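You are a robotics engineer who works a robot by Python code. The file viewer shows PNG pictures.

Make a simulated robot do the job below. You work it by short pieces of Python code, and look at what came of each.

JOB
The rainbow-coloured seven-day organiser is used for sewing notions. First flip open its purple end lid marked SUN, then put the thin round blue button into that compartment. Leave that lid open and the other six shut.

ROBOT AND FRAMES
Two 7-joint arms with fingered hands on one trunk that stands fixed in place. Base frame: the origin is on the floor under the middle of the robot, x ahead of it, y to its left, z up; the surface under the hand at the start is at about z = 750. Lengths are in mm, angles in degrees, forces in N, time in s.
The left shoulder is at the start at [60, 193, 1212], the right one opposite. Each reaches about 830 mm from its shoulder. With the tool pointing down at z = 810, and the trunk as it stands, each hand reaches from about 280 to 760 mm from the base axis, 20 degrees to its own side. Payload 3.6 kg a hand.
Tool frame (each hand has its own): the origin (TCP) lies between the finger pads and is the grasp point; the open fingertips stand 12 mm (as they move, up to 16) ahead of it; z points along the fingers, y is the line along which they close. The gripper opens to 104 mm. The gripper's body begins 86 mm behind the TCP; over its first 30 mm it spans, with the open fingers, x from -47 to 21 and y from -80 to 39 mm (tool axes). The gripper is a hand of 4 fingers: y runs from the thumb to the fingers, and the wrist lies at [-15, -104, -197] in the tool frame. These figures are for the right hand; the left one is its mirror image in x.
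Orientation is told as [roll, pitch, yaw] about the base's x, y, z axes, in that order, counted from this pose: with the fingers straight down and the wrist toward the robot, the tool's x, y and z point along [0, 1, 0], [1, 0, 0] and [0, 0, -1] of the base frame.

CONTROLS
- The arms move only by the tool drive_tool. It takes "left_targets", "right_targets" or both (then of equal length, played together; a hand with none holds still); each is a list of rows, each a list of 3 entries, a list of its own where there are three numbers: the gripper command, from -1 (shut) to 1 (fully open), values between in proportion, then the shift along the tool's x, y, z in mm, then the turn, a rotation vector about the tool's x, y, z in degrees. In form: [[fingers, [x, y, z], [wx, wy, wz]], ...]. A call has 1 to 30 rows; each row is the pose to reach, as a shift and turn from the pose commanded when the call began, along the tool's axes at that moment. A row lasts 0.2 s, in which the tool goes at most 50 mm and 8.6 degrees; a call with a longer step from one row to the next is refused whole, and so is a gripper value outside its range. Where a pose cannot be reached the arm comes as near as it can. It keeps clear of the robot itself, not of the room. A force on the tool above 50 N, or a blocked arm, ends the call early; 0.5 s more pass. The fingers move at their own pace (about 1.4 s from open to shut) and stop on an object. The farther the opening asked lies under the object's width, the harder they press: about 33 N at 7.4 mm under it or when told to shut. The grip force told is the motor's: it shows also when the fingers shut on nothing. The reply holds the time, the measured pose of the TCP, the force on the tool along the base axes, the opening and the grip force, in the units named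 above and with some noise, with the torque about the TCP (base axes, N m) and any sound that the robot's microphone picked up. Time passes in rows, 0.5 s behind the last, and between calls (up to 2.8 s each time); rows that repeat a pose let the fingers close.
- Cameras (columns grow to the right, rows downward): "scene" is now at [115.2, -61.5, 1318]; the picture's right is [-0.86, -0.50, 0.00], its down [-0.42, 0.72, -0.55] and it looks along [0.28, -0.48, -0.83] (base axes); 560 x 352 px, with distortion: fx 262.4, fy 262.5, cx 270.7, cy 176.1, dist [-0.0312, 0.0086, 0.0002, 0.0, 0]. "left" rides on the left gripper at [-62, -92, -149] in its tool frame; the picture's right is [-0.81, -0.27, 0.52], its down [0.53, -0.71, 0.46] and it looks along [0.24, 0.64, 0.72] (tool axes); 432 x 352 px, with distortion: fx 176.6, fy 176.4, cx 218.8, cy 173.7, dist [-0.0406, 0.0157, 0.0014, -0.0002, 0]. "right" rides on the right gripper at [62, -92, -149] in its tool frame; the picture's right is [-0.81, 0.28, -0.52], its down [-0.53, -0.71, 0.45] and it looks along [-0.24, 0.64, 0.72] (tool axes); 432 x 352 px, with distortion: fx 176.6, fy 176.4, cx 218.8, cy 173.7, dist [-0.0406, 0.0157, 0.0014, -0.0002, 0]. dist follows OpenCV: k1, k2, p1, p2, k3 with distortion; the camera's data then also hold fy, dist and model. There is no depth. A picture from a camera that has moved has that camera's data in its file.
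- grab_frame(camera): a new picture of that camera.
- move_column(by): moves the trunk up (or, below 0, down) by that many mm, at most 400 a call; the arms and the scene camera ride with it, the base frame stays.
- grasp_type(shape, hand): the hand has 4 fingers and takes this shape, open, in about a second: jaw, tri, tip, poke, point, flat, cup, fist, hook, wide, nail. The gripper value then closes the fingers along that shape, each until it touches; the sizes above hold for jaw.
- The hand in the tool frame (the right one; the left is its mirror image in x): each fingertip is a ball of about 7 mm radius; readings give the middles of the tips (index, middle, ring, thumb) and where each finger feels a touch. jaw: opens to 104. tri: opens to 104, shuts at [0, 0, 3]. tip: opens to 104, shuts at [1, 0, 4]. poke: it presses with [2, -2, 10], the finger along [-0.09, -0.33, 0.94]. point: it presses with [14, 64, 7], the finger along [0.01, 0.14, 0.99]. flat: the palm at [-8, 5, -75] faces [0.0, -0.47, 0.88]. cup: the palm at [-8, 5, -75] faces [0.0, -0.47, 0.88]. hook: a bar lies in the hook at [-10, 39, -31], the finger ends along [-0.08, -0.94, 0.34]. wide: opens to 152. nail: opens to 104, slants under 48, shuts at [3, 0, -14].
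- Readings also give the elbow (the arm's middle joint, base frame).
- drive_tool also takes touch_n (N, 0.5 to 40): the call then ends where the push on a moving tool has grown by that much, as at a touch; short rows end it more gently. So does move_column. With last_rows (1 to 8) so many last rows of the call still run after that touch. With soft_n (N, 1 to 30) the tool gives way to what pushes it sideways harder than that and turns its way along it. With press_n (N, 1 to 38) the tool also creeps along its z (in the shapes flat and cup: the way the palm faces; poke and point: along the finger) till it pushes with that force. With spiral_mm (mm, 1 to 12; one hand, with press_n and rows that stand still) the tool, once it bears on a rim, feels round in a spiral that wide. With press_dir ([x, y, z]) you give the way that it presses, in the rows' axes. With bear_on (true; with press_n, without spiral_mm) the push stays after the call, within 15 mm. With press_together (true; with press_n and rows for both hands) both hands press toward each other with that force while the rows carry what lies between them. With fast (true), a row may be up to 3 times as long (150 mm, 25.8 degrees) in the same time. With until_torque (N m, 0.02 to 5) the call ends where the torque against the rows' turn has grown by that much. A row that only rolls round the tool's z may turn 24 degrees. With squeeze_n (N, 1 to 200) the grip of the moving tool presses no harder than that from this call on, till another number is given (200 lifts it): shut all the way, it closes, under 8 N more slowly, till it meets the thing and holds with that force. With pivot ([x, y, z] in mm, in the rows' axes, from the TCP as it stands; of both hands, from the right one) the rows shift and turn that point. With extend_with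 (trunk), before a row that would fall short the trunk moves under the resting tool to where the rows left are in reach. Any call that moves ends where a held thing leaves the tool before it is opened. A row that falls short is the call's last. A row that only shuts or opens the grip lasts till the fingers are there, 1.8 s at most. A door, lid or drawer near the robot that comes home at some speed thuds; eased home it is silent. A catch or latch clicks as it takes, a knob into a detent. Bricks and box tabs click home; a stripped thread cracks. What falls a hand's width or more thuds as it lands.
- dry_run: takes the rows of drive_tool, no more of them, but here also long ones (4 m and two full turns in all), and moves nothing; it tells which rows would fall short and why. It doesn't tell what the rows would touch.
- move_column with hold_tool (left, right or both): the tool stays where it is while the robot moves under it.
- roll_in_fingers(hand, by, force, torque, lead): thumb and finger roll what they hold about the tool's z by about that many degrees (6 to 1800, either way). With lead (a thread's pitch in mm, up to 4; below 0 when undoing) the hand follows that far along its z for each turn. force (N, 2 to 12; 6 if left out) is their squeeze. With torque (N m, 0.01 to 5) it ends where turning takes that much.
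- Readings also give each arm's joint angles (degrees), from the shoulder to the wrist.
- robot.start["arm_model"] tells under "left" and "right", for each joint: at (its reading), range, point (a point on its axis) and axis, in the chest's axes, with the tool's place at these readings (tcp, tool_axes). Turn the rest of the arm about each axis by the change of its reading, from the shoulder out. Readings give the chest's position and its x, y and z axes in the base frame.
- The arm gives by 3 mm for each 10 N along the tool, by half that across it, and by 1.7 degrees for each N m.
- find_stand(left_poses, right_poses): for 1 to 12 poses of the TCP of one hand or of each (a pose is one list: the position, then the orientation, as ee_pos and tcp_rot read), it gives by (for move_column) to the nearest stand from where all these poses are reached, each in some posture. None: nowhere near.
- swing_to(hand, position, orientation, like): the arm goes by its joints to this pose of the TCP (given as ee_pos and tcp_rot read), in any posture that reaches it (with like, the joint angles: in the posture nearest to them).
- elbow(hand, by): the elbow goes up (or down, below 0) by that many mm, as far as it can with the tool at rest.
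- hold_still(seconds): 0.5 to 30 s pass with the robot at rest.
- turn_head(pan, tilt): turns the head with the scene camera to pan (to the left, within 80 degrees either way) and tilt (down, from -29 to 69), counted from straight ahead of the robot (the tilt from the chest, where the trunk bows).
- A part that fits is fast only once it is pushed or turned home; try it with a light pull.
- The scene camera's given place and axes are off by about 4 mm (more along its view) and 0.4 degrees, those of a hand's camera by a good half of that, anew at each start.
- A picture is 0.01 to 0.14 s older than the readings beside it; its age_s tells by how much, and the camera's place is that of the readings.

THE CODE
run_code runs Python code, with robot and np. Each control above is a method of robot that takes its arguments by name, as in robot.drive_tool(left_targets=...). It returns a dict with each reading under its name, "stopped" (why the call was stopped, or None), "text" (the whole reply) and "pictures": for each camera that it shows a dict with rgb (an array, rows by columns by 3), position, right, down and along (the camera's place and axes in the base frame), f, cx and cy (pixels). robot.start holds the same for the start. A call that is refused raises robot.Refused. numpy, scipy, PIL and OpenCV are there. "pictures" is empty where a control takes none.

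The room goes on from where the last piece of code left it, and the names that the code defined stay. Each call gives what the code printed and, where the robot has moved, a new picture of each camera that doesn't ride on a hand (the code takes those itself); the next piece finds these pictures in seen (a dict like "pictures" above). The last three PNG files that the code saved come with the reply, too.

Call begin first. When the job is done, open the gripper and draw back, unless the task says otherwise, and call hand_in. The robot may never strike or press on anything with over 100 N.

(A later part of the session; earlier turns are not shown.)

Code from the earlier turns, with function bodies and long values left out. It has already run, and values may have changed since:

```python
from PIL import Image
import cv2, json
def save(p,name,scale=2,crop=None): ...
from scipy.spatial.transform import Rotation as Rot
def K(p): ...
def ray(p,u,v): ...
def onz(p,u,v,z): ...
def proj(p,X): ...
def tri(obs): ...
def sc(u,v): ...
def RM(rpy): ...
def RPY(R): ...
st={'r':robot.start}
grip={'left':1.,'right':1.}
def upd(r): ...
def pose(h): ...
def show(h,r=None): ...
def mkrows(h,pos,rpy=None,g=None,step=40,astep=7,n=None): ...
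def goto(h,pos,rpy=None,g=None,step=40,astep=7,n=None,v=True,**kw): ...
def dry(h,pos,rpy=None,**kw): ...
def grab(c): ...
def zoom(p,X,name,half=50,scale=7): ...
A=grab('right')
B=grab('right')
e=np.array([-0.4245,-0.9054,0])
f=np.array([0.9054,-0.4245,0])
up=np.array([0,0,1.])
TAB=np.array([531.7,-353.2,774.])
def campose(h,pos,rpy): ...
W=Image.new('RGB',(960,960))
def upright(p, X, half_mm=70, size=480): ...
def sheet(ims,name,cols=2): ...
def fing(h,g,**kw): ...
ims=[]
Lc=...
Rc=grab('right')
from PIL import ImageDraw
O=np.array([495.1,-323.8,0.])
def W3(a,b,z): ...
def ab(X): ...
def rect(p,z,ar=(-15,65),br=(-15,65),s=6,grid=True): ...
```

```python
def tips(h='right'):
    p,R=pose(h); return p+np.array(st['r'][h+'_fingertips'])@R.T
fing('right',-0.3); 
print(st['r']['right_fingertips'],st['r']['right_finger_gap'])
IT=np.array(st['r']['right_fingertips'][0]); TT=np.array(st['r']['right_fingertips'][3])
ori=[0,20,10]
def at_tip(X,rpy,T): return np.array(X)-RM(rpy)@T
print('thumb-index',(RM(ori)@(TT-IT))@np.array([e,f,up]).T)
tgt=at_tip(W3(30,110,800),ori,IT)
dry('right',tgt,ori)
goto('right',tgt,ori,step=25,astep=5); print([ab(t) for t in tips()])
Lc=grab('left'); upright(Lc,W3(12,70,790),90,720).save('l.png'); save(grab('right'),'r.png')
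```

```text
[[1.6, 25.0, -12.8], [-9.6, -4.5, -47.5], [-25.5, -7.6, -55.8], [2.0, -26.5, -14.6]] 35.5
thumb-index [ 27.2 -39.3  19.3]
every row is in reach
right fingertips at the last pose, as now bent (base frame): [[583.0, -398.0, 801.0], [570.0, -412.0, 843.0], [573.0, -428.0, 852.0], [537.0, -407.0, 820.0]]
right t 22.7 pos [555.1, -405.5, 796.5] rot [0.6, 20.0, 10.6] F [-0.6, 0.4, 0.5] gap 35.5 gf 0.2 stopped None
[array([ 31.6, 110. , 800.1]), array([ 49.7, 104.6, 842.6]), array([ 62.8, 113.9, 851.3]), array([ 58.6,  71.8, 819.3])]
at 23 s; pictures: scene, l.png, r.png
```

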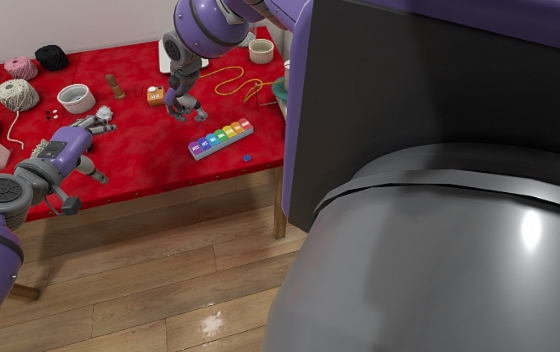

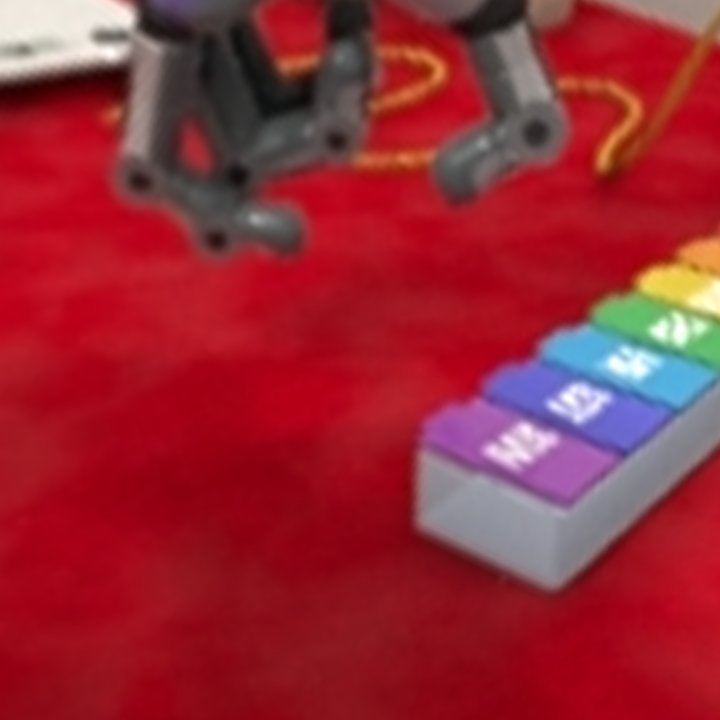

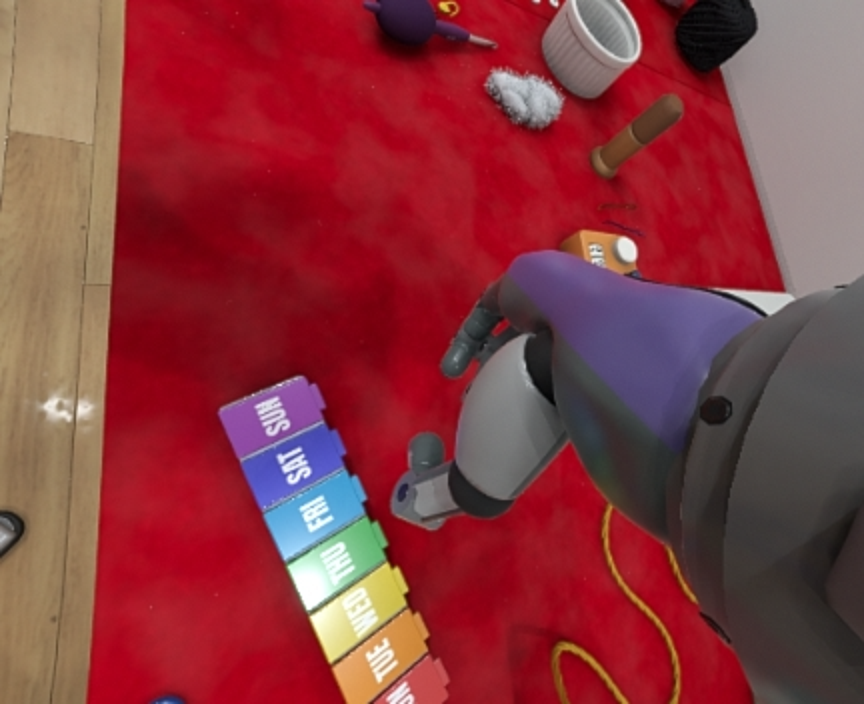

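```python
C=grab('right')
p,R=pose('right')
goto('right',p+[0,0,-22],step=11,touch_n=2)
print([ab(t) for t in tips()])
if not st['r']['stopped']:
    p,R=pose('right'); goto('right',p+[0,0,-26],step=1.5,touch_n=2)
print([ab(t) for t in tips()]); print(st['r']['text'])
Lc=grab('left'); upright(Lc,W3(12,70,790),90,720).save('l.png'); D=grab('right')
sheet([rect(p,z) for z in [774,781] for p in [C,D]],'z.png')
```

```text
right t 24.1 pos [556.4, -405.5, 775.8] rot [0.3, 20.1, 10.4] F [0.0, -0.8, -0.6] gap 35.5 gf 0.0 stopped None
[array([ 31.1, 111.2, 779.4]), array([ 48.9, 105.7, 821.9]), array([ 62. , 114.9, 830.7]), array([ 57.9,  72.9, 798.6])]
right t 25.7 pos [555.1, -404.2, 767.7] rot [-0.1, 19.9, 10.3] F [0.2, -0.5, 0.1] gap 35.5 gf 0.1 stopped None
   > right hand out of reach, approached as far as the arm can: row 7 (row 7: joint 1, 2, 5 at its end (1 is at the shoulder); short by 4.0 mm and 0.0 degrees)
[array([ 30.4, 109.4, 771.4]), array([ 48.2, 103.7, 813.9]), array([ 61.2, 112.8, 822.8]), array([ 57.2,  71. , 790.4])]
time: 25.7
left_ee_pos: [602.0, -188.3, 869.0]
left_tcp_rot: [0.3, -30.1, -65.0]
left_wrist_force: [-0.5, -0.5, -0.1]
left_wrist_torque: [-0.03, -0.01, -0.03]
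left_finger_gap: 103.5
left_grasp_force: 0.1
left_shape: jaw
left_fingertips: [[-5.1, 58.0, 3.7], [11.0, 59.5, 4.5], [27.6, 60.2, -0.3], [0.0, -58.0, 2.1]]
left_joint angles: [84.2, 4.2, -78.9, 54.2, 108.2, -18.7, -52.3]
left_elbow: [335.0, 187.2, 1055.9]
right_ee_pos: [555.1, -404.2, 767.7]
right_tcp_rot: [-0.1, 19.9, 10.3]
right_wrist_force: [0.2, -0.5, 0.1]
right_wrist_torque: [0.01, 0.0, 0.01]
right_finger_gap: 35.5
right_grasp_force: 0.1
right_shape: nail
right_fingertips: [[1.6, 24.0, -12.6], [-9.6, -4.5, -47.5], [-25.5, -7.6, -55.8], [2.0, -26.5, -14.6]]
right_joint angles: [-65.5, 144.1, 21.0, 51.8, 161.5, -27.5, -32.8]
right_elbow: [321.1, -368.6, 1181.6]
right hand out of reach, approached as far as the arm can: row 7 (row 7: joint 1, 2, 5 at its end (1 is at the shoulder); short by 4.0 mm and 0.0 degrees)
right joints allow a turn about the tool's z of: [0.0, 0.0]
trunk travel left (down, up): [-442.0, 94.0]
chest position: [42.2, -1.5, 1218.7]
chest axes: [[0.9106, 0.0, -0.4133], [0.0, 1.0, 0.0], [0.4133, 0.0, 0.9106]]
head pan, tilt: [-59.8, 56.6]
at 26 s; pictures: scene, l.png, z.png
```

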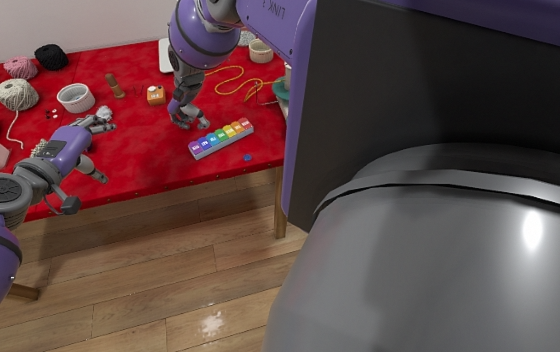

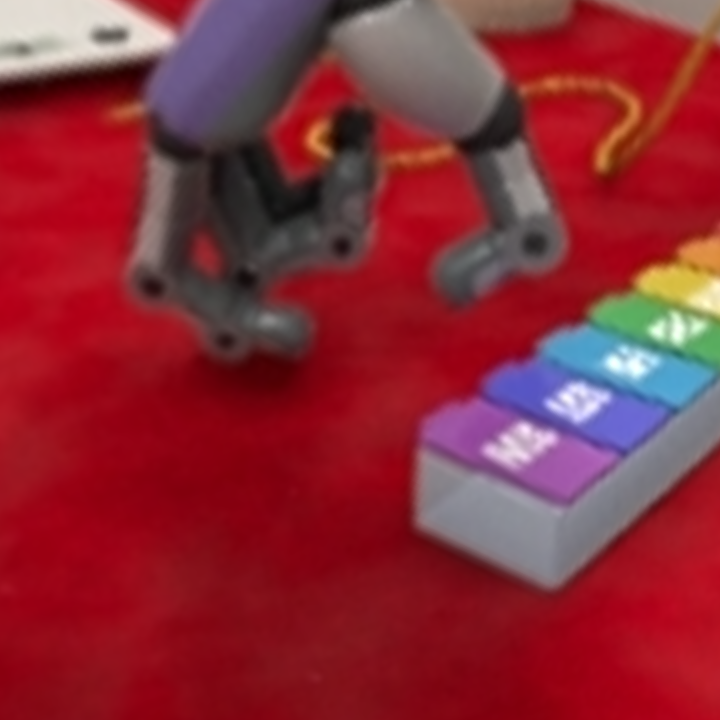

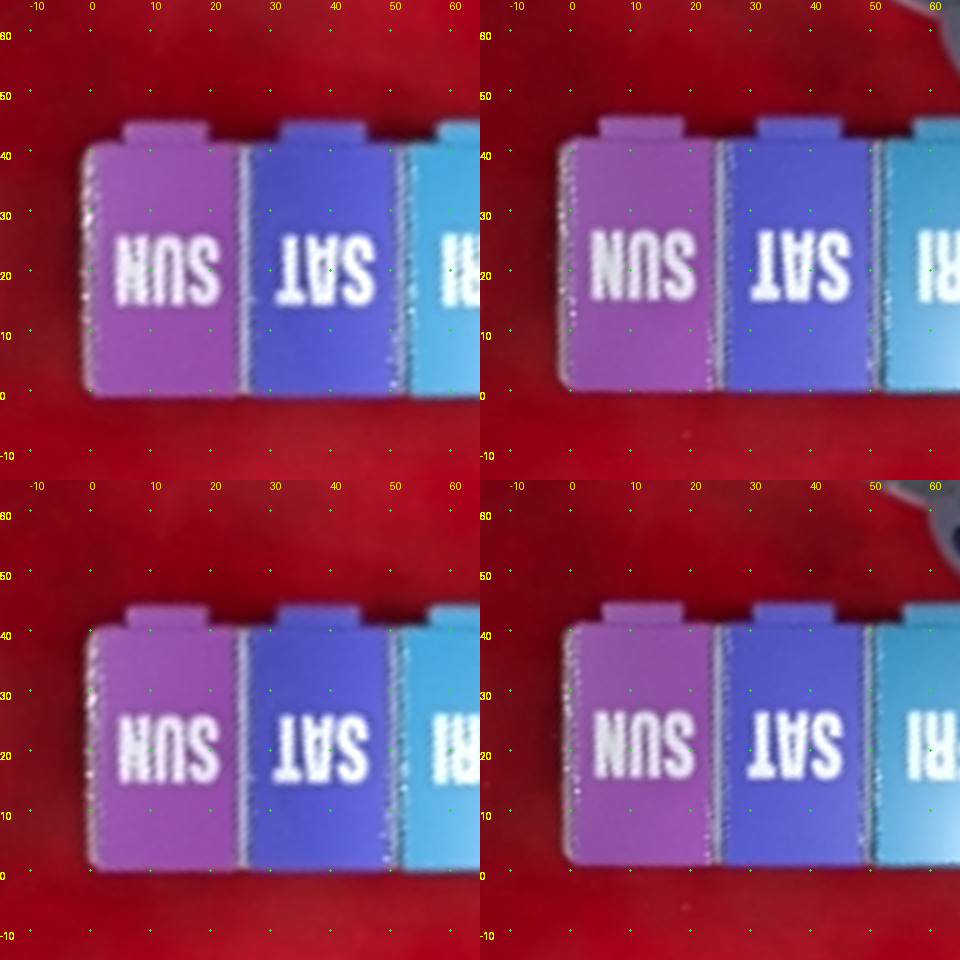

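```python
from scipy.optimize import least_squares
AM=robot.start['arm_model']
def fk(h,q,cp=None,ca=None):
    m=AM[h]; R=np.eye(3); t=np.zeros(3); el=None
    for i in range(7):
        ax=np.array(m['axis'][i]);pt=np.array(m['point'][i])
        if i==3: el=R@pt+t
        Ri=Rot.from_rotvec(ax/np.linalg.norm(ax)*np.radians(q[i]-m['at'][i])).as_matrix()
        t=t+R@(pt-Ri@pt); R=R@Ri
    cp=np.array(st['r']['chest position']) if cp is None else cp
    ca=np.array(st['r']['chest axes']).T if ca is None else ca
    return cp+ca@(R@np.array(m['tcp'])+t), ca@R@np.array(m['tool_axes']).T, cp+ca@el
pp,RR,el=fk('right',st['r']['right_joint angles']); print(pp,RPY(RR),el)
def ik(h,pos,rpy,q0,margin=3,**k):
    rg=np.array(AM[h]['range']); Rt=RM(rpy); mid=rg.mean(1); hw=(rg[:,1]-rg[:,0])/2
    def res(q):
        p,R,_=fk(h,q,**k); return np.r_[p-pos,3*Rot.from_matrix(R.T@Rt).as_rotvec(degrees=True),1.0*((q-mid)/hw)**4]
    s=least_squares(res,np.clip(q0,rg[:,0]+margin+.1,rg[:,1]-margin-.1),bounds=(rg[:,0]+margin,rg[:,1]-margin),max_nfev=60)
    return s.x,np.linalg.norm(s.fun[:6]),fk(h,s.x,**k)[2]
p,R=pose('right'); goto('right',p+[0,0,60],ori,step=20)
rng=np.random.default_rng(0); rg=np.array(AM['right']['range'])
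tgt=at_tip(W3(12,52,762),ori,IT)
for i in range(14):
    q,er,el=ik('right',tgt,ori,rg[:,0]+rng.random(7)*(rg[:,1]-rg[:,0]))
    if er<5: print(q,round(er,2),el)
```

```text
[ 554.3 -406.5  768.4] [-0.2 19.9 10.3] [ 319.3 -368.7 1183.6]
right t 26.8 pos [556.5, -404.5, 830.1] rot [0.2, 19.9, 9.9] F [0.6, -0.9, -0.2] gap 35.5 gf 0.0 stopped None
[103.1  -9.1 119.   73.1 -67.  -55.6 -89. ] 0.01 [ 363.6 -169.9 1135.4]
[ 98.3 -11.2 110.8  73.1 -61.5 -60.6 -86.1] 0.01 [ 356.7 -159.9 1114.4]
[-57.6 144.   14.4  73.1 -31.1  13.3 163.6] 0.04 [ 318.4 -371.6 1218. ]
[  47.8   29.    -3.5   73.1 -147.4   80.5  164.7] 0.01 [ 195.7 -343.5  970.6]
[  92.1   56.1 -100.3   73.1  -98.4   42.1 -168. ] 0.02 [ 241.2 -437.1 1130.6]
[  92.1   56.1 -100.3   73.1  -98.4   42.1 -168. ] 0.02 [ 241.2 -437.1 1130.6]
[  92.1   56.1 -100.3   73.1  -98.4   42.1 -168. ] 0.02 [ 241.2 -437.1 1130.6]
[  97.4   55.3 -109.2   73.1  -94.6   38.8 -167.4] 0.06 [ 248.9 -435.  1142.9]
[ 51.3  41.1 -23.6  73.1  47.3 -71.8  -4.6] 0.01 [ 194.1 -390.4 1006.1]
[ 69.   54.1 -62.1  73.1  66.6 -55.9   6.8] 0.0 [ 213.2 -431.6 1074.7]
[  47.8   29.    -3.5   73.1 -147.4   80.5  164.7] 0.01 [ 195.7 -343.5  970.6]
at 27 s; pictures: scene
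```

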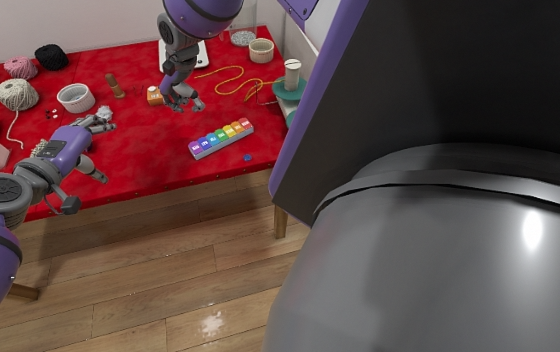

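```python
goto('left',[520,-60,960],[0,-30,-50],step=35)
goto('right',[500,-400,1020],[0,5,0],step=35)
q,er,el=ik('right',np.array([500,-400,1000]),[0,5,0],np.array([69,54,-62,73,66,-56,7.])); print(q,er,el)
try:
    upd(robot.swing_to(hand='right',position=[500,-400,1000],orientation=[0,5,0],like=q.tolist())); show('right'); print(st['r']['right_joint angles'],st['r']['right_elbow'])
except robot.Refused as ex: print('refused',ex)
```

```text
left t 28.7 pos [519.5, -61.4, 960.4] rot [-0.3, -30.0, -49.8] F [-0.4, -0.2, -0.9] gap 103.5 gf 0.2 stopped None
right t 30.3 pos [500.7, -401.3, 1018.5] rot [0.1, 4.6, 0.1] F [-0.6, 0.6, 1.0] gap 35.5 gf 0.1 stopped None
[ 88.5  80.1 -63.  103.3  73.4 -63.4  24.8] 0.0002772421637284432 [ 135.6 -496.2 1192.9]
right t 33.5 pos [498.8, -399.5, 1000.6] rot [0.0, 5.1, 0.1] F [-0.3, -0.3, -0.1] gap 35.5 gf 0.0 stopped None
[83.9, 79.9, -56.8, 103.5, 73.4, -64.9, 24.2] [136.8, -496.0, 1183.3]
at 34 s; pictures: scene
```

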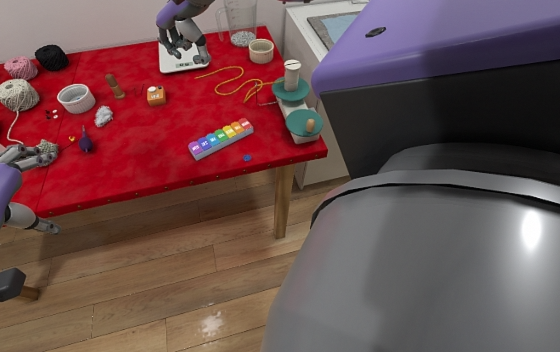

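```python
goto('right',at_tip(W3(20,100,800),ori,IT),ori,step=30,astep=5); print(st['r']['right_joint angles'],st['r']['right_elbow'])
goto('left',[600,-180,870],[0,-30,-68],step=30,astep=6)
goto('right',at_tip(W3(20,100,775),ori,IT),ori,step=10,touch_n=2)
p,R=pose('right'); goto('right',p+[0,0,-26],step=1.2,touch_n=2)
print([ab(t) for t in tips()]); print(st['r']['right_joint angles'])
r=upd(robot.hold_still(seconds=1)); show('right');print([ab(t) for t in tips()])
Lc=grab('left'); upright(Lc,W3(12,70,780),70,720).save('l.png'); D=grab('right')
```

```text
right t 35.6 pos [551.4, -390.9, 796.7] rot [0.0, 20.0, 9.7] F [-0.8, 0.8, -0.6] gap 35.5 gf 0.2 stopped None
[79.2, 51.0, -66.1, 60.8, 74.0, -58.9, -2.7] [243.9, -417.2, 1094.7]
left t 37.5 pos [599.5, -179.6, 868.6] rot [0.0, -29.7, -67.9] F [-0.1, -0.4, 0.1] gap 103.5 gf 0.1 stopped None
right t 38.9 pos [550.7, -391.0, 770.3] rot [0.4, 20.1, 10.2] F [0.4, 0.2, 0.2] gap 35.5 gf 0.0 stopped None
right t 42.9 pos [550.8, -389.9, 753.3] rot [0.3, 20.1, 10.1] F [0.2, 0.5, 0.2] gap 36.2 gf 0.1 stopped stopped in row 18 (right hand): the force on the tool changed by as much as was asked; the commanded pose now lies on the row's line, as far along as the tool got
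   > right_touch: [[-1.2, 43.1, -11.8], -, -, -]
[array([ 18.8, 100.5, 757.9]), array([ 37.3,  94. , 799.4]), array([ 50.4, 103.2, 808.2]), array([ 46.1,  61.2, 776.1])]
[76.0, 45.9, -65.4, 51.6, 75.1, -54.2, -8.4]
right t 43.9 pos [549.2, -391.9, 754.5] rot [0.3, 20.1, 10.1] F [0.3, -0.1, 0.1] gap 36.2 gf 0.0 stopped None
   > right_touch: [[0.4, 43.3, -12.0], -, -, -]
[array([ 21.3,  99.9, 759.1]), array([ 39.8,  93.4, 800.6]), array([ 52.8, 102.6, 809.4]), array([ 48.6,  60.6, 777.3])]
at 44 s; pictures: scene, l.png
```

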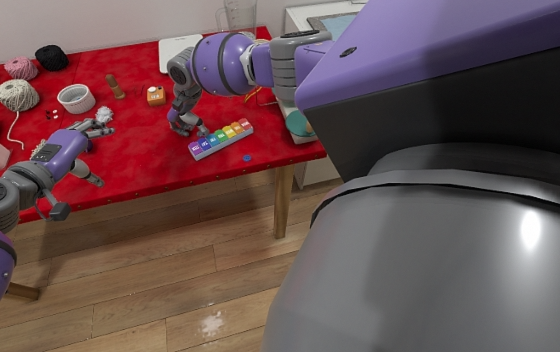

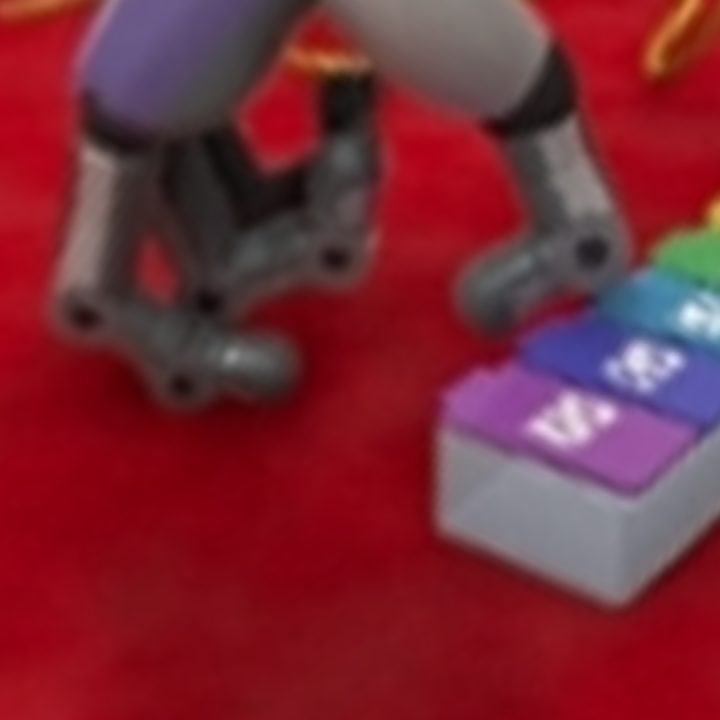

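```python
def rel(h,d,step=10,n=None,g=None,v=True,**kw):
    p,R=pose(h); return goto(h,p+np.array(d,float),None,g=g,step=step,n=n,v=v,**kw)
def avg(h='right',k=4):
    ps=[];Rs=[];T=[]
    for i in range(k):
        upd(robot.hold_still(seconds=0.5)); p,R=pose(h); ps.append(p);Rs.append(R);T.append(tips(h))
    p=np.mean(ps,0); R=Rot.from_matrix(np.array(Rs)).mean().as_matrix()
    st['r']=dict(st['r']); st['r'][h+'_ee_pos']=p.tolist(); st['r'][h+'_tcp_rot']=RPY(R).tolist()
    return np.mean(T,0)
rel('right',[0,0,20],step=8)
T=avg(); print(ab(T[0]),ab(T[3]))
rel('right',W3(11.5,62,779)-T[0],step=8,touch_n=3)
T=avg(); print(ab(T[0]),ab(T[3]))
E=grab('right'); save(E,'r.png',4,(140,130,320,290))
rel('right',[0,0,-19],step=0.8,touch_n=2)
T=avg(); print(ab(T[0]),ab(T[3])); show('right')
Lc=grab('left'); upright(Lc,W3(12,45,775),60,720).save('l.png'); F=grab('right')
sheet([rect(F,z) for z in [774,762]],'z.png')
```

```text
right t 44.9 pos [548.7, -391.4, 773.7] rot [0.3, 20.1, 10.1] F [1.0, -0.3, 0.2] gap 36.0 gf 0.1 stopped None
[ 19.2 101.  777.8] [ 46.6  61.7 796. ]
right t 48.9 pos [517.6, -367.0, 775.0] rot [0.3, 20.0, 10.2] F [-0.1, 0.2, 0.5] gap 36.0 gf 0.1 stopped None
[ 12.3  60.9 779.7] [ 39.5  21.6 797.9]
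right t 55.5 pos [519.5, -365.8, 761.2] rot [0.3, 20.1, 10.1] F [1.0, 0.2, 1.3] gap 35.8 gf 0.0 stopped stopped in row 20 (right hand): the force on the tool changed by as much as was asked; the commanded pose now lies on the row's line, as far along as the tool got
   > right_touch: [-, -, -, [-2.1, -20.9, -7.0]]
[ 11.1  61.7 765.6] [ 38.4  22.9 784.2]
right t 57.5 pos [518.9749999999999, -366.42499999999995, 761.0749999999999] rot [0.2999999999999893, 20.099999999999998, 10.099999999999966] F [0.5, -0.7, 0.1] gap 35.9 gf 0.1 stopped None
   > right_touch: [-, -, -, [-2.4, -20.2, -7.1]]
at 58 s; pictures: scene, r.png, l.png, z.png
```

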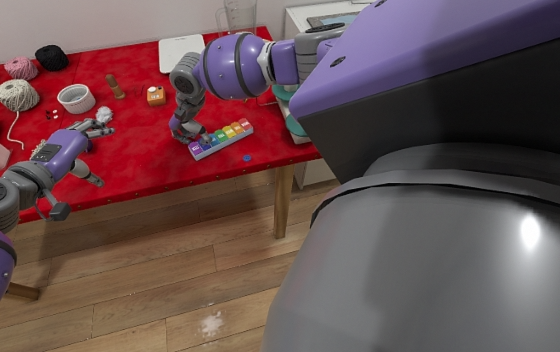

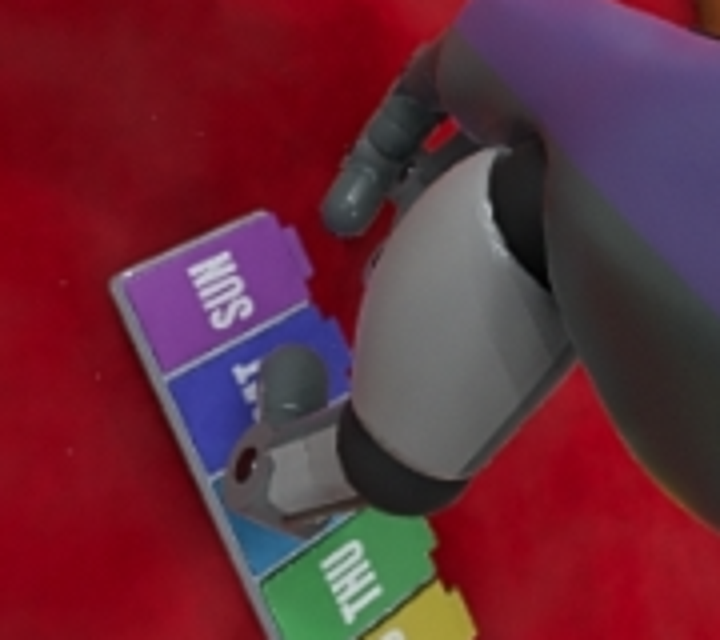

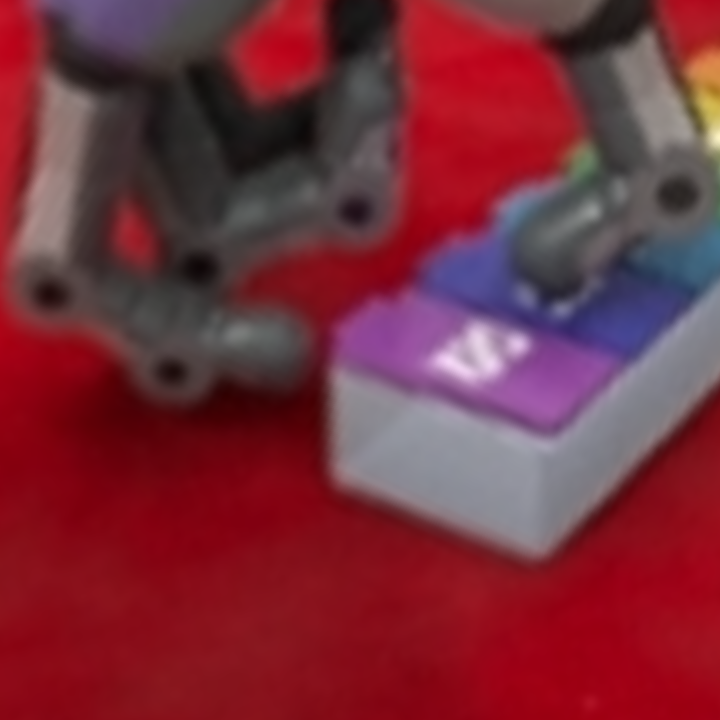

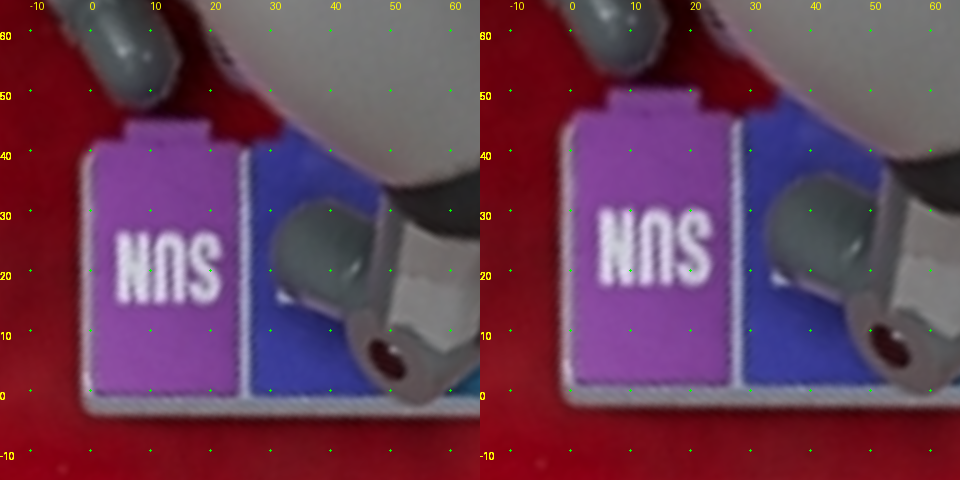

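```python
rel('right',[0,0,4],step=4)
ori=[0,24.5,10]
IT=np.array(st['r']['right_fingertips'][0]); TT=np.array(st['r']['right_fingertips'][3]); print(IT,TT)
T=avg()
goto('right',at_tip(W3(16.5,59,764),ori,IT),ori,step=2,astep=1,touch_n=2.5)
T=avg(); print(ab(T[0]),ab(T[3])); show('right')
def look(zs=(774.5,764),X=None,half=60):
    global Lc,F
    Lc=grab('left'); upright(Lc,W3(12,35,778) if X is None else X,half,720).save('l.png'); F=grab('right')
    sheet([rect(F,z) for z in zs],'z.png')
look()
```

```text
right t 58.2 pos [517.7, -367.8, 765.7] rot [0.3, 20.0, 10.3] F [-0.3, 0.0, 1.0] gap 35.9 gf 0.1 stopped None
[  1.6  24.7 -13.9] [  2.2 -26.3 -14.8]
right t 61.7 pos [515.8, -369.5, 761.9] rot [0.0, 24.7, 10.0] F [0.0, -0.5, 0.3] gap 35.9 gf 0.1 stopped None
[ 14.9  60.2 764. ] [ 41.7  23.2 786.5]
right t 63.7 pos [515.725, -369.375, 761.7] rot [-7.156248033292914e-15, 24.69999999999999, 9.999999999999991] F [-0.6, -0.5, 0.0] gap 35.9 gf 0.1 stopped None
at 64 s; pictures: scene, l.png, z.png
```

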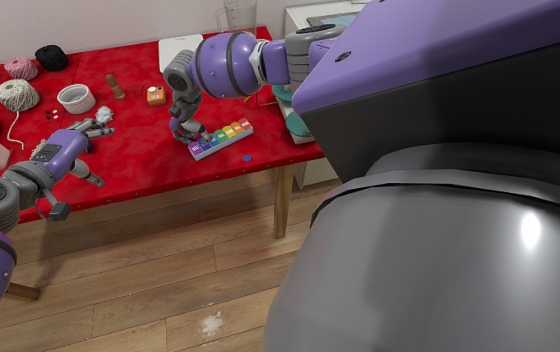

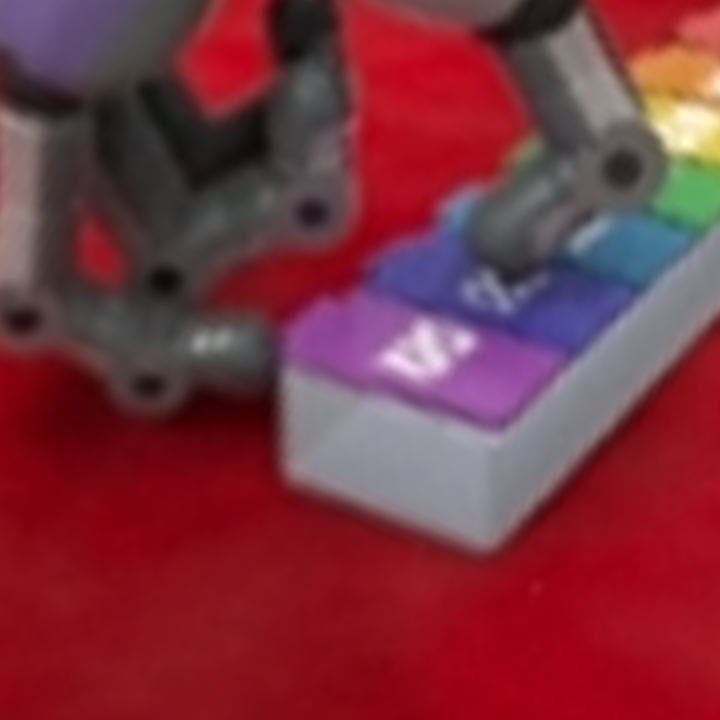

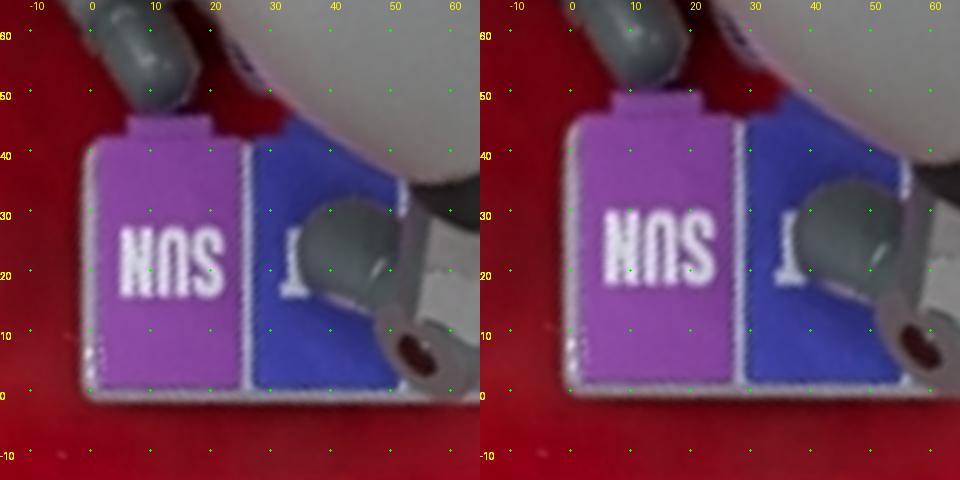

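```python
rel('right',1.5*e-1.2*up,n=2,touch_n=2)
rel('right',-7.5*f,step=0.6,touch_n=1.5)
T=avg(); print(ab(T[0]),ab(T[3])); show('right')
look()
```

```text
right t 64.4 pos [515.9, -370.7, 761.0] rot [0.0, 24.7, 10.0] F [0.2, -0.5, 0.0] gap 35.9 gf 0.0 stopped None
right t 66.0 pos [513.3, -370.7, 760.7] rot [0.0, 24.7, 10.0] F [0.2, -0.5, 1.6] gap 36.1 gf 0.1 stopped stopped in row 5 (right hand): the force on the tool changed by as much as was asked; the commanded pose now lies on the row's line, as far along as the tool got
   > right_touch: [-, -, -, [-1.8, -19.8, -7.3]]
[ 16.7  58.7 763. ] [ 43.   21.5 785.1]
right t 68.0 pos [513.625, -370.35, 760.7] rot [-7.156248033292914e-15, 24.69999999999999, 9.999999999999991] F [1.0, 0.8, 3.0] gap 36.0 gf 0.0 stopped None
   > right_touch: [-, -, -, [-1.6, -20.8, -6.9]]
at 68 s; pictures: scene, l.png, z.png
```

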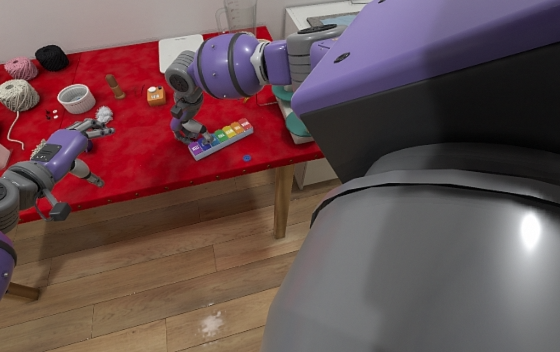

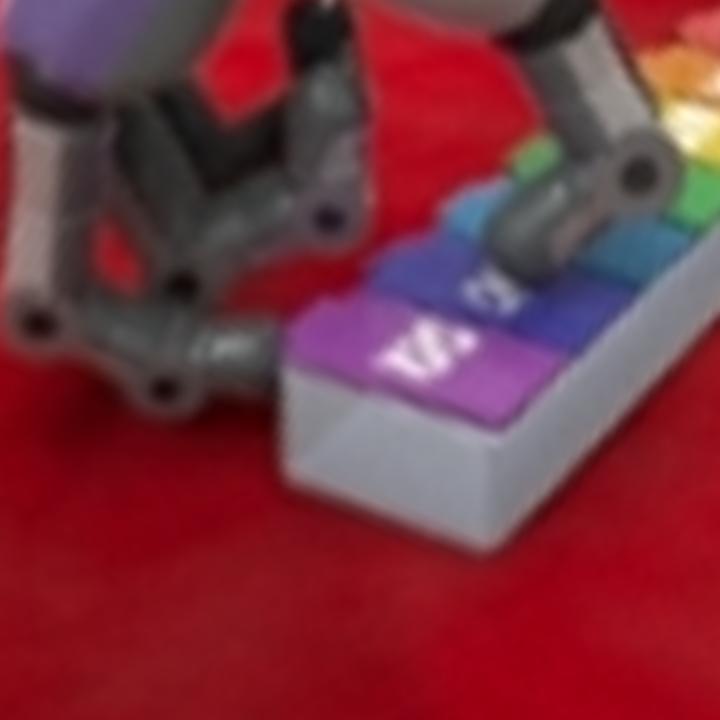

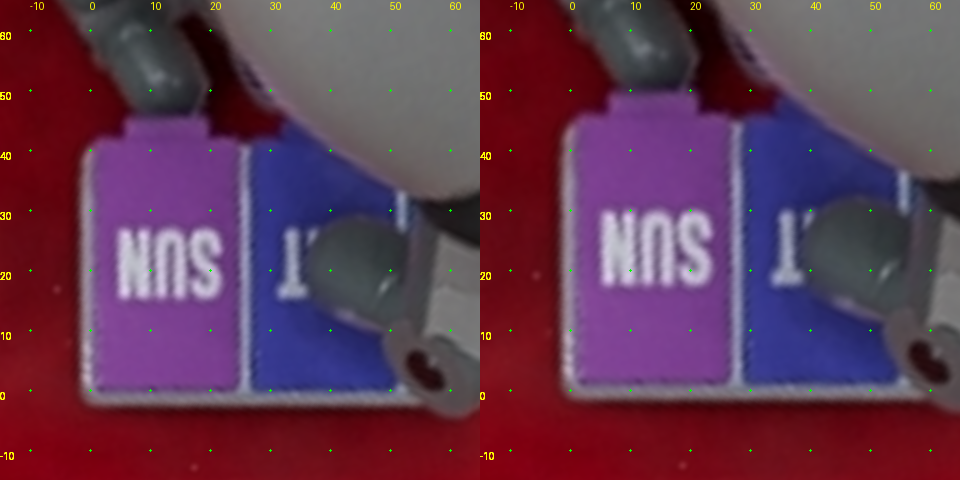

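```python
rel('right',1.3*up,n=2)
rel('right',-5.0*f,step=0.6,touch_n=1.5)
T=avg(); print(ab(T[0]),ab(T[3])); show('right')
look()
```

```text
right t 68.7 pos [512.9, -370.4, 761.0] rot [-0.1, 24.8, 10.0] F [0.0, 0.1, 0.9] gap 36.0 gf 0.1 stopped None
   > right_touch: [-, -, -, [-2.0, -19.4, -6.9]]
right t 70.7 pos [507.7, -369.0, 761.2] rot [0.0, 24.7, 10.0] F [-0.1, 0.5, 0.6] gap 36.3 gf 0.0 stopped None
[ 18.   52.9 763.5] [ 44.1  15.5 785.8]
right t 72.8 pos [507.775, -369.05, 761.175] rot [-7.156248033292914e-15, 24.69999999999999, 9.999999999999991] F [-0.5, -0.5, -0.1] gap 36.3 gf 0.1 stopped None
at 73 s; pictures: scene, l.png, z.png
```

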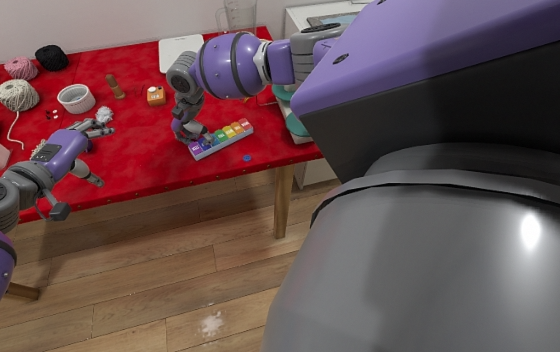

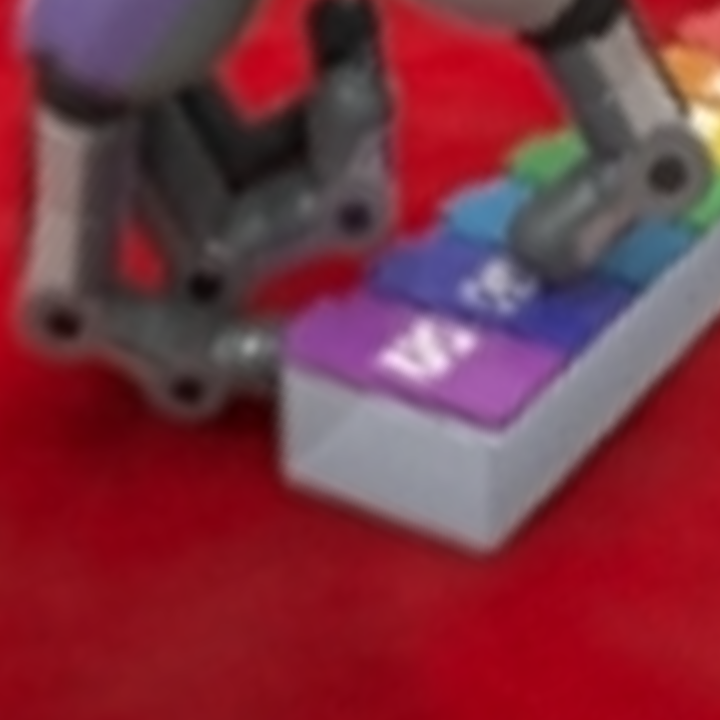

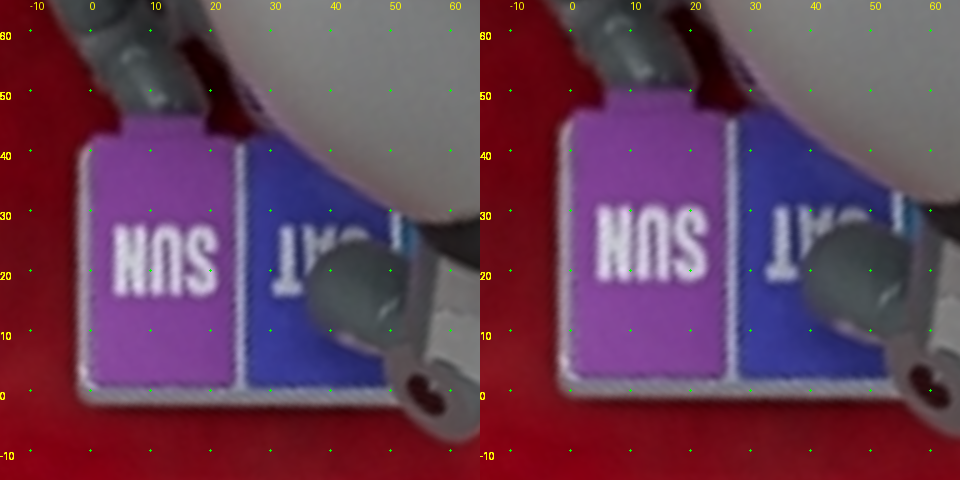

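```python
rel('right',-1.0*f,n=3,touch_n=1.5)
def force(h='right',s=0.6):
    r=upd(robot.hold_still(seconds=s)); return np.array(r[h+'_wrist_force'])
def touchline(h='right'):
    return [l for l in st['r']['text'].split('\n') if l.startswith(h+'_touch')]
for i in range(5):
    rel('right',-0.8*up,n=2,v=False); Fz=force(); print(i,Fz,touchline(),ab(tips()[0]))
    if Fz[2]>4.5: break
def rot_about(h,axis,deg,piv_tool,n,shift=(0,0,0),**kw):
    p,R=pose(h); w=R.T@(np.array(axis,float)*deg); d=R.T@np.array(shift,float)
    rows=[[grip[h],(d*(i+1)/n).tolist(),(w*(i+1)/n).tolist()] for i in range(n)]
    r=upd(robot.drive_tool(**{h+'_targets':rows},pivot=list(map(float,piv_tool)),**kw)); show(h); return r
PIV=[-2,-20,-7]
for i in range(2):
    rot_about('right',e,3,PIV,4); print(force(),touchline(),ab(tips()[0]))
look()
```

```text
right t 73.6 pos [508.2, -368.0, 762.1] rot [0.0, 24.7, 10.0] F [0.9, 0.1, -0.2] gap 36.3 gf 0.1 stopped None
0 [ 0.6  0.1 -0.1] [] [ 16.3  52.3 763.4]
1 [-1.3 -0.1  2.3] ['right_touch: [-, -, -, [-1.8, -19.4, -7.4]]'] [ 16.3  52.2 763. ]
2 [-1.8  0.4  2.5] ['right_touch: [-, -, -, [-1.3, -20.1, -8.3]]'] [ 16.1  52.7 763. ]
3 [ 0.  -0.3  4.1] ['right_touch: [-, -, -, [-1.9, -20.3, -7.6]]'] [ 15.4  51.5 762.6]
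4 [ 1.1 -1.5  4.5] ['right_touch: [-, -, -, [-1.9, -20.4, -8.7]]'] [ 16.6  52.1 761.8]
right t 80.3 pos [508.8, -366.8, 760.3] rot [-1.7, 22.4, 9.4] F [0.0, -0.1, 3.6] gap 36.1 gf 0.1 stopped None
   > right_touch: [-, -, -, [-1.7, -20.4, -7.5]]
[ 0.6 -0.8  4.9] ['right_touch: [-, -, -, [-1.7, -19.9, -6.7]]'] [ 15.7  52.9 763.7]
right t 81.9 pos [509.2, -367.9, 762.0] rot [-3.4, 19.7, 8.7] F [0.6, 1.3, 4.6] gap 36.1 gf 0.0 stopped None
   > right_touch: [-, -, -, [-2.0, -19.4, -7.1]]
[-0.4 -0.8  3.9] ['right_touch: [-, -, -, [-2.6, -20.0, -6.9]]'] [ 16.1  53.4 766.7]
at 82 s; pictures: scene, l.png, z.png
```

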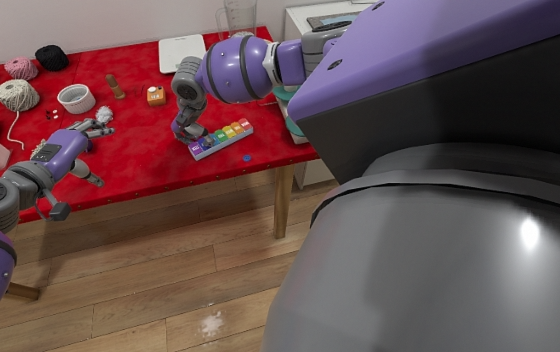

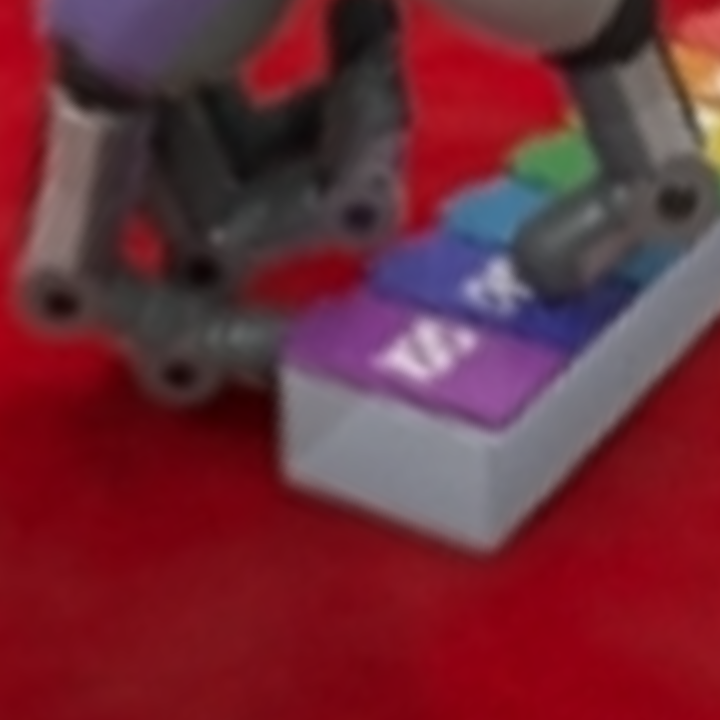

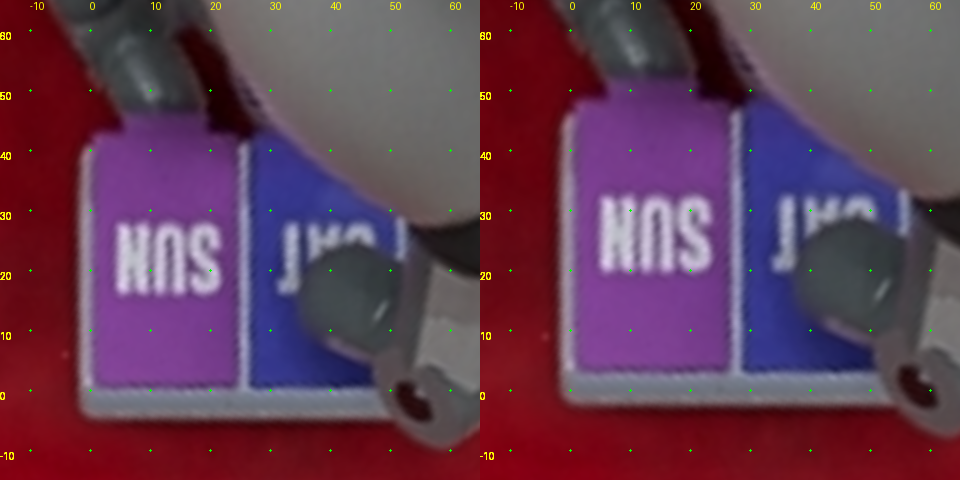

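```python
rel('right',-1.5*f,n=3,v=False); print(force(),touchline(),ab(tips()[0]))
for i in range(2):
    rot_about('right',e,2.5,PIV,4,shift=-0.5*f-0.3*up); print(force(),touchline(),ab(tips()[0]),st['r']['right_fingertips'][0])
look()
```

```text
[ 2.1 -1.7  4.8] ['right_touch: [-, -, -, [-3.4, -20.3, -7.8]]'] [ 15.6  54.2 766.3]
right t 85.2 pos [510.3, -367.8, 762.3] rot [-5.2, 17.6, 8.4] F [2.7, -0.7, 6.0] gap 36.0 gf 0.1 stopped None
   > right_touch: [-, -, -, [-1.4, -20.3, -7.0]]
[2.3 0.8 5.5] ['right_touch: [-, -, -, [-1.4, -19.9, -7.8]]'] [ 17.8  52.  768.3] [1.6, 24.7, -13.9]
right t 86.9 pos [509.1, -367.6, 763.8] rot [-6.7, 15.5, 8.1] F [2.1, 0.7, 5.8] gap 36.1 gf 0.1 stopped None
   > right_touch: [-, -, -, [3.6, -21.2, -7.2]]
[1.  0.  5.8] ['right_touch: [-, -, -, [4.4, -21.7, -7.9]]'] [ 16.1  52.5 770.3] [1.6, 24.7, -13.9]
at 88 s; pictures: scene, l.png, z.png
```

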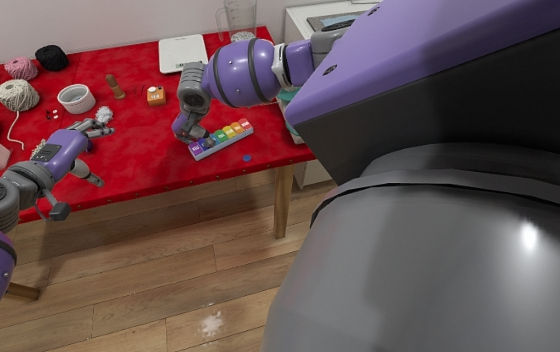

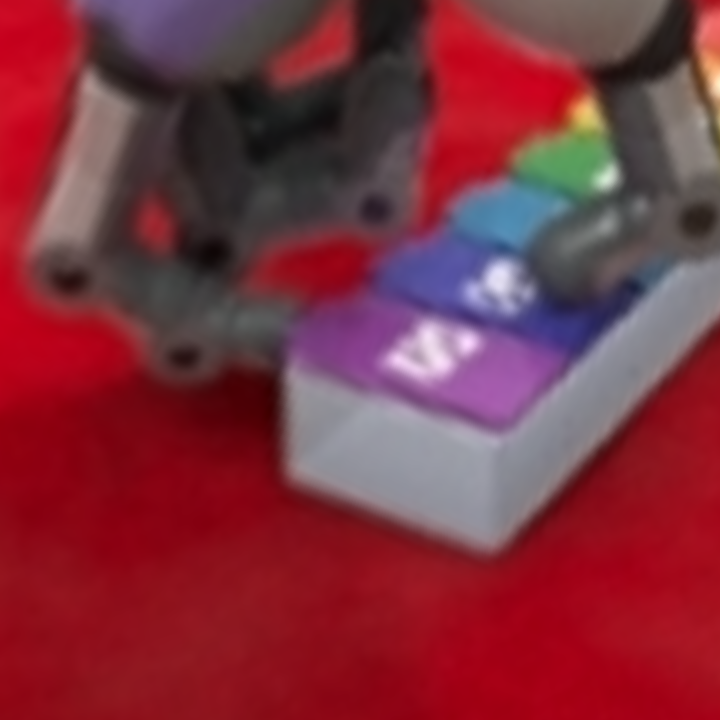

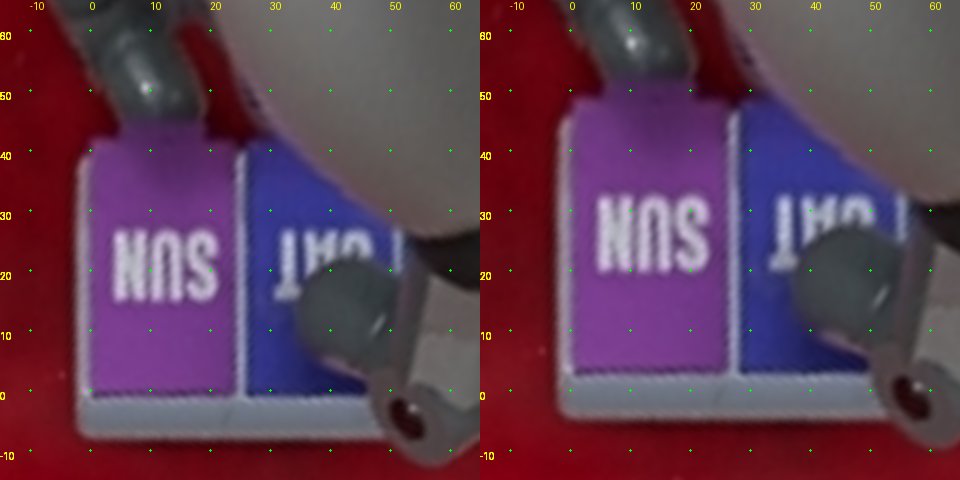

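```python
rot_about('right',e,-2,PIV,3)
fing('right',-0.375); show('right'); print(force(),touchline(),ab(tips()[0]),st['r']['right_fingertips'])
look(zs=(774.5,770))
```

```text
right t 88.4 pos [509.1, -366.6, 762.8] rot [-5.3, 17.2, 8.4] F [0.3, 0.0, 6.6] gap 36.3 gf 0.0 stopped None
   > right_touch: [-, -, -, [-0.9, -21.4, -8.2]]
right t 89.3 pos [508.5, -367.3, 760.7] rot [-5.3, 17.1, 8.3] F [0.9, -0.4, 4.6] gap 24.4 gf 5.1 stopped None
   > right_touch: [[4.8, 13.3, -13.8], -, -, [1.1, -7.8, -13.5]]
[3.2 0.6 6.6] ['right_touch: [[4.1, 13.5, -16.1], -, -, [1.5, -9.0, -10.8]]'] [ 19.4  46.1 768.2] [[1.4, 18.5, -12.3], [-8.9, -3.5, -54.0], [-25.1, -6.7, -61.8], [1.8, -15.3, -18.9]]
at 90 s; pictures: scene, l.png, z.png
```

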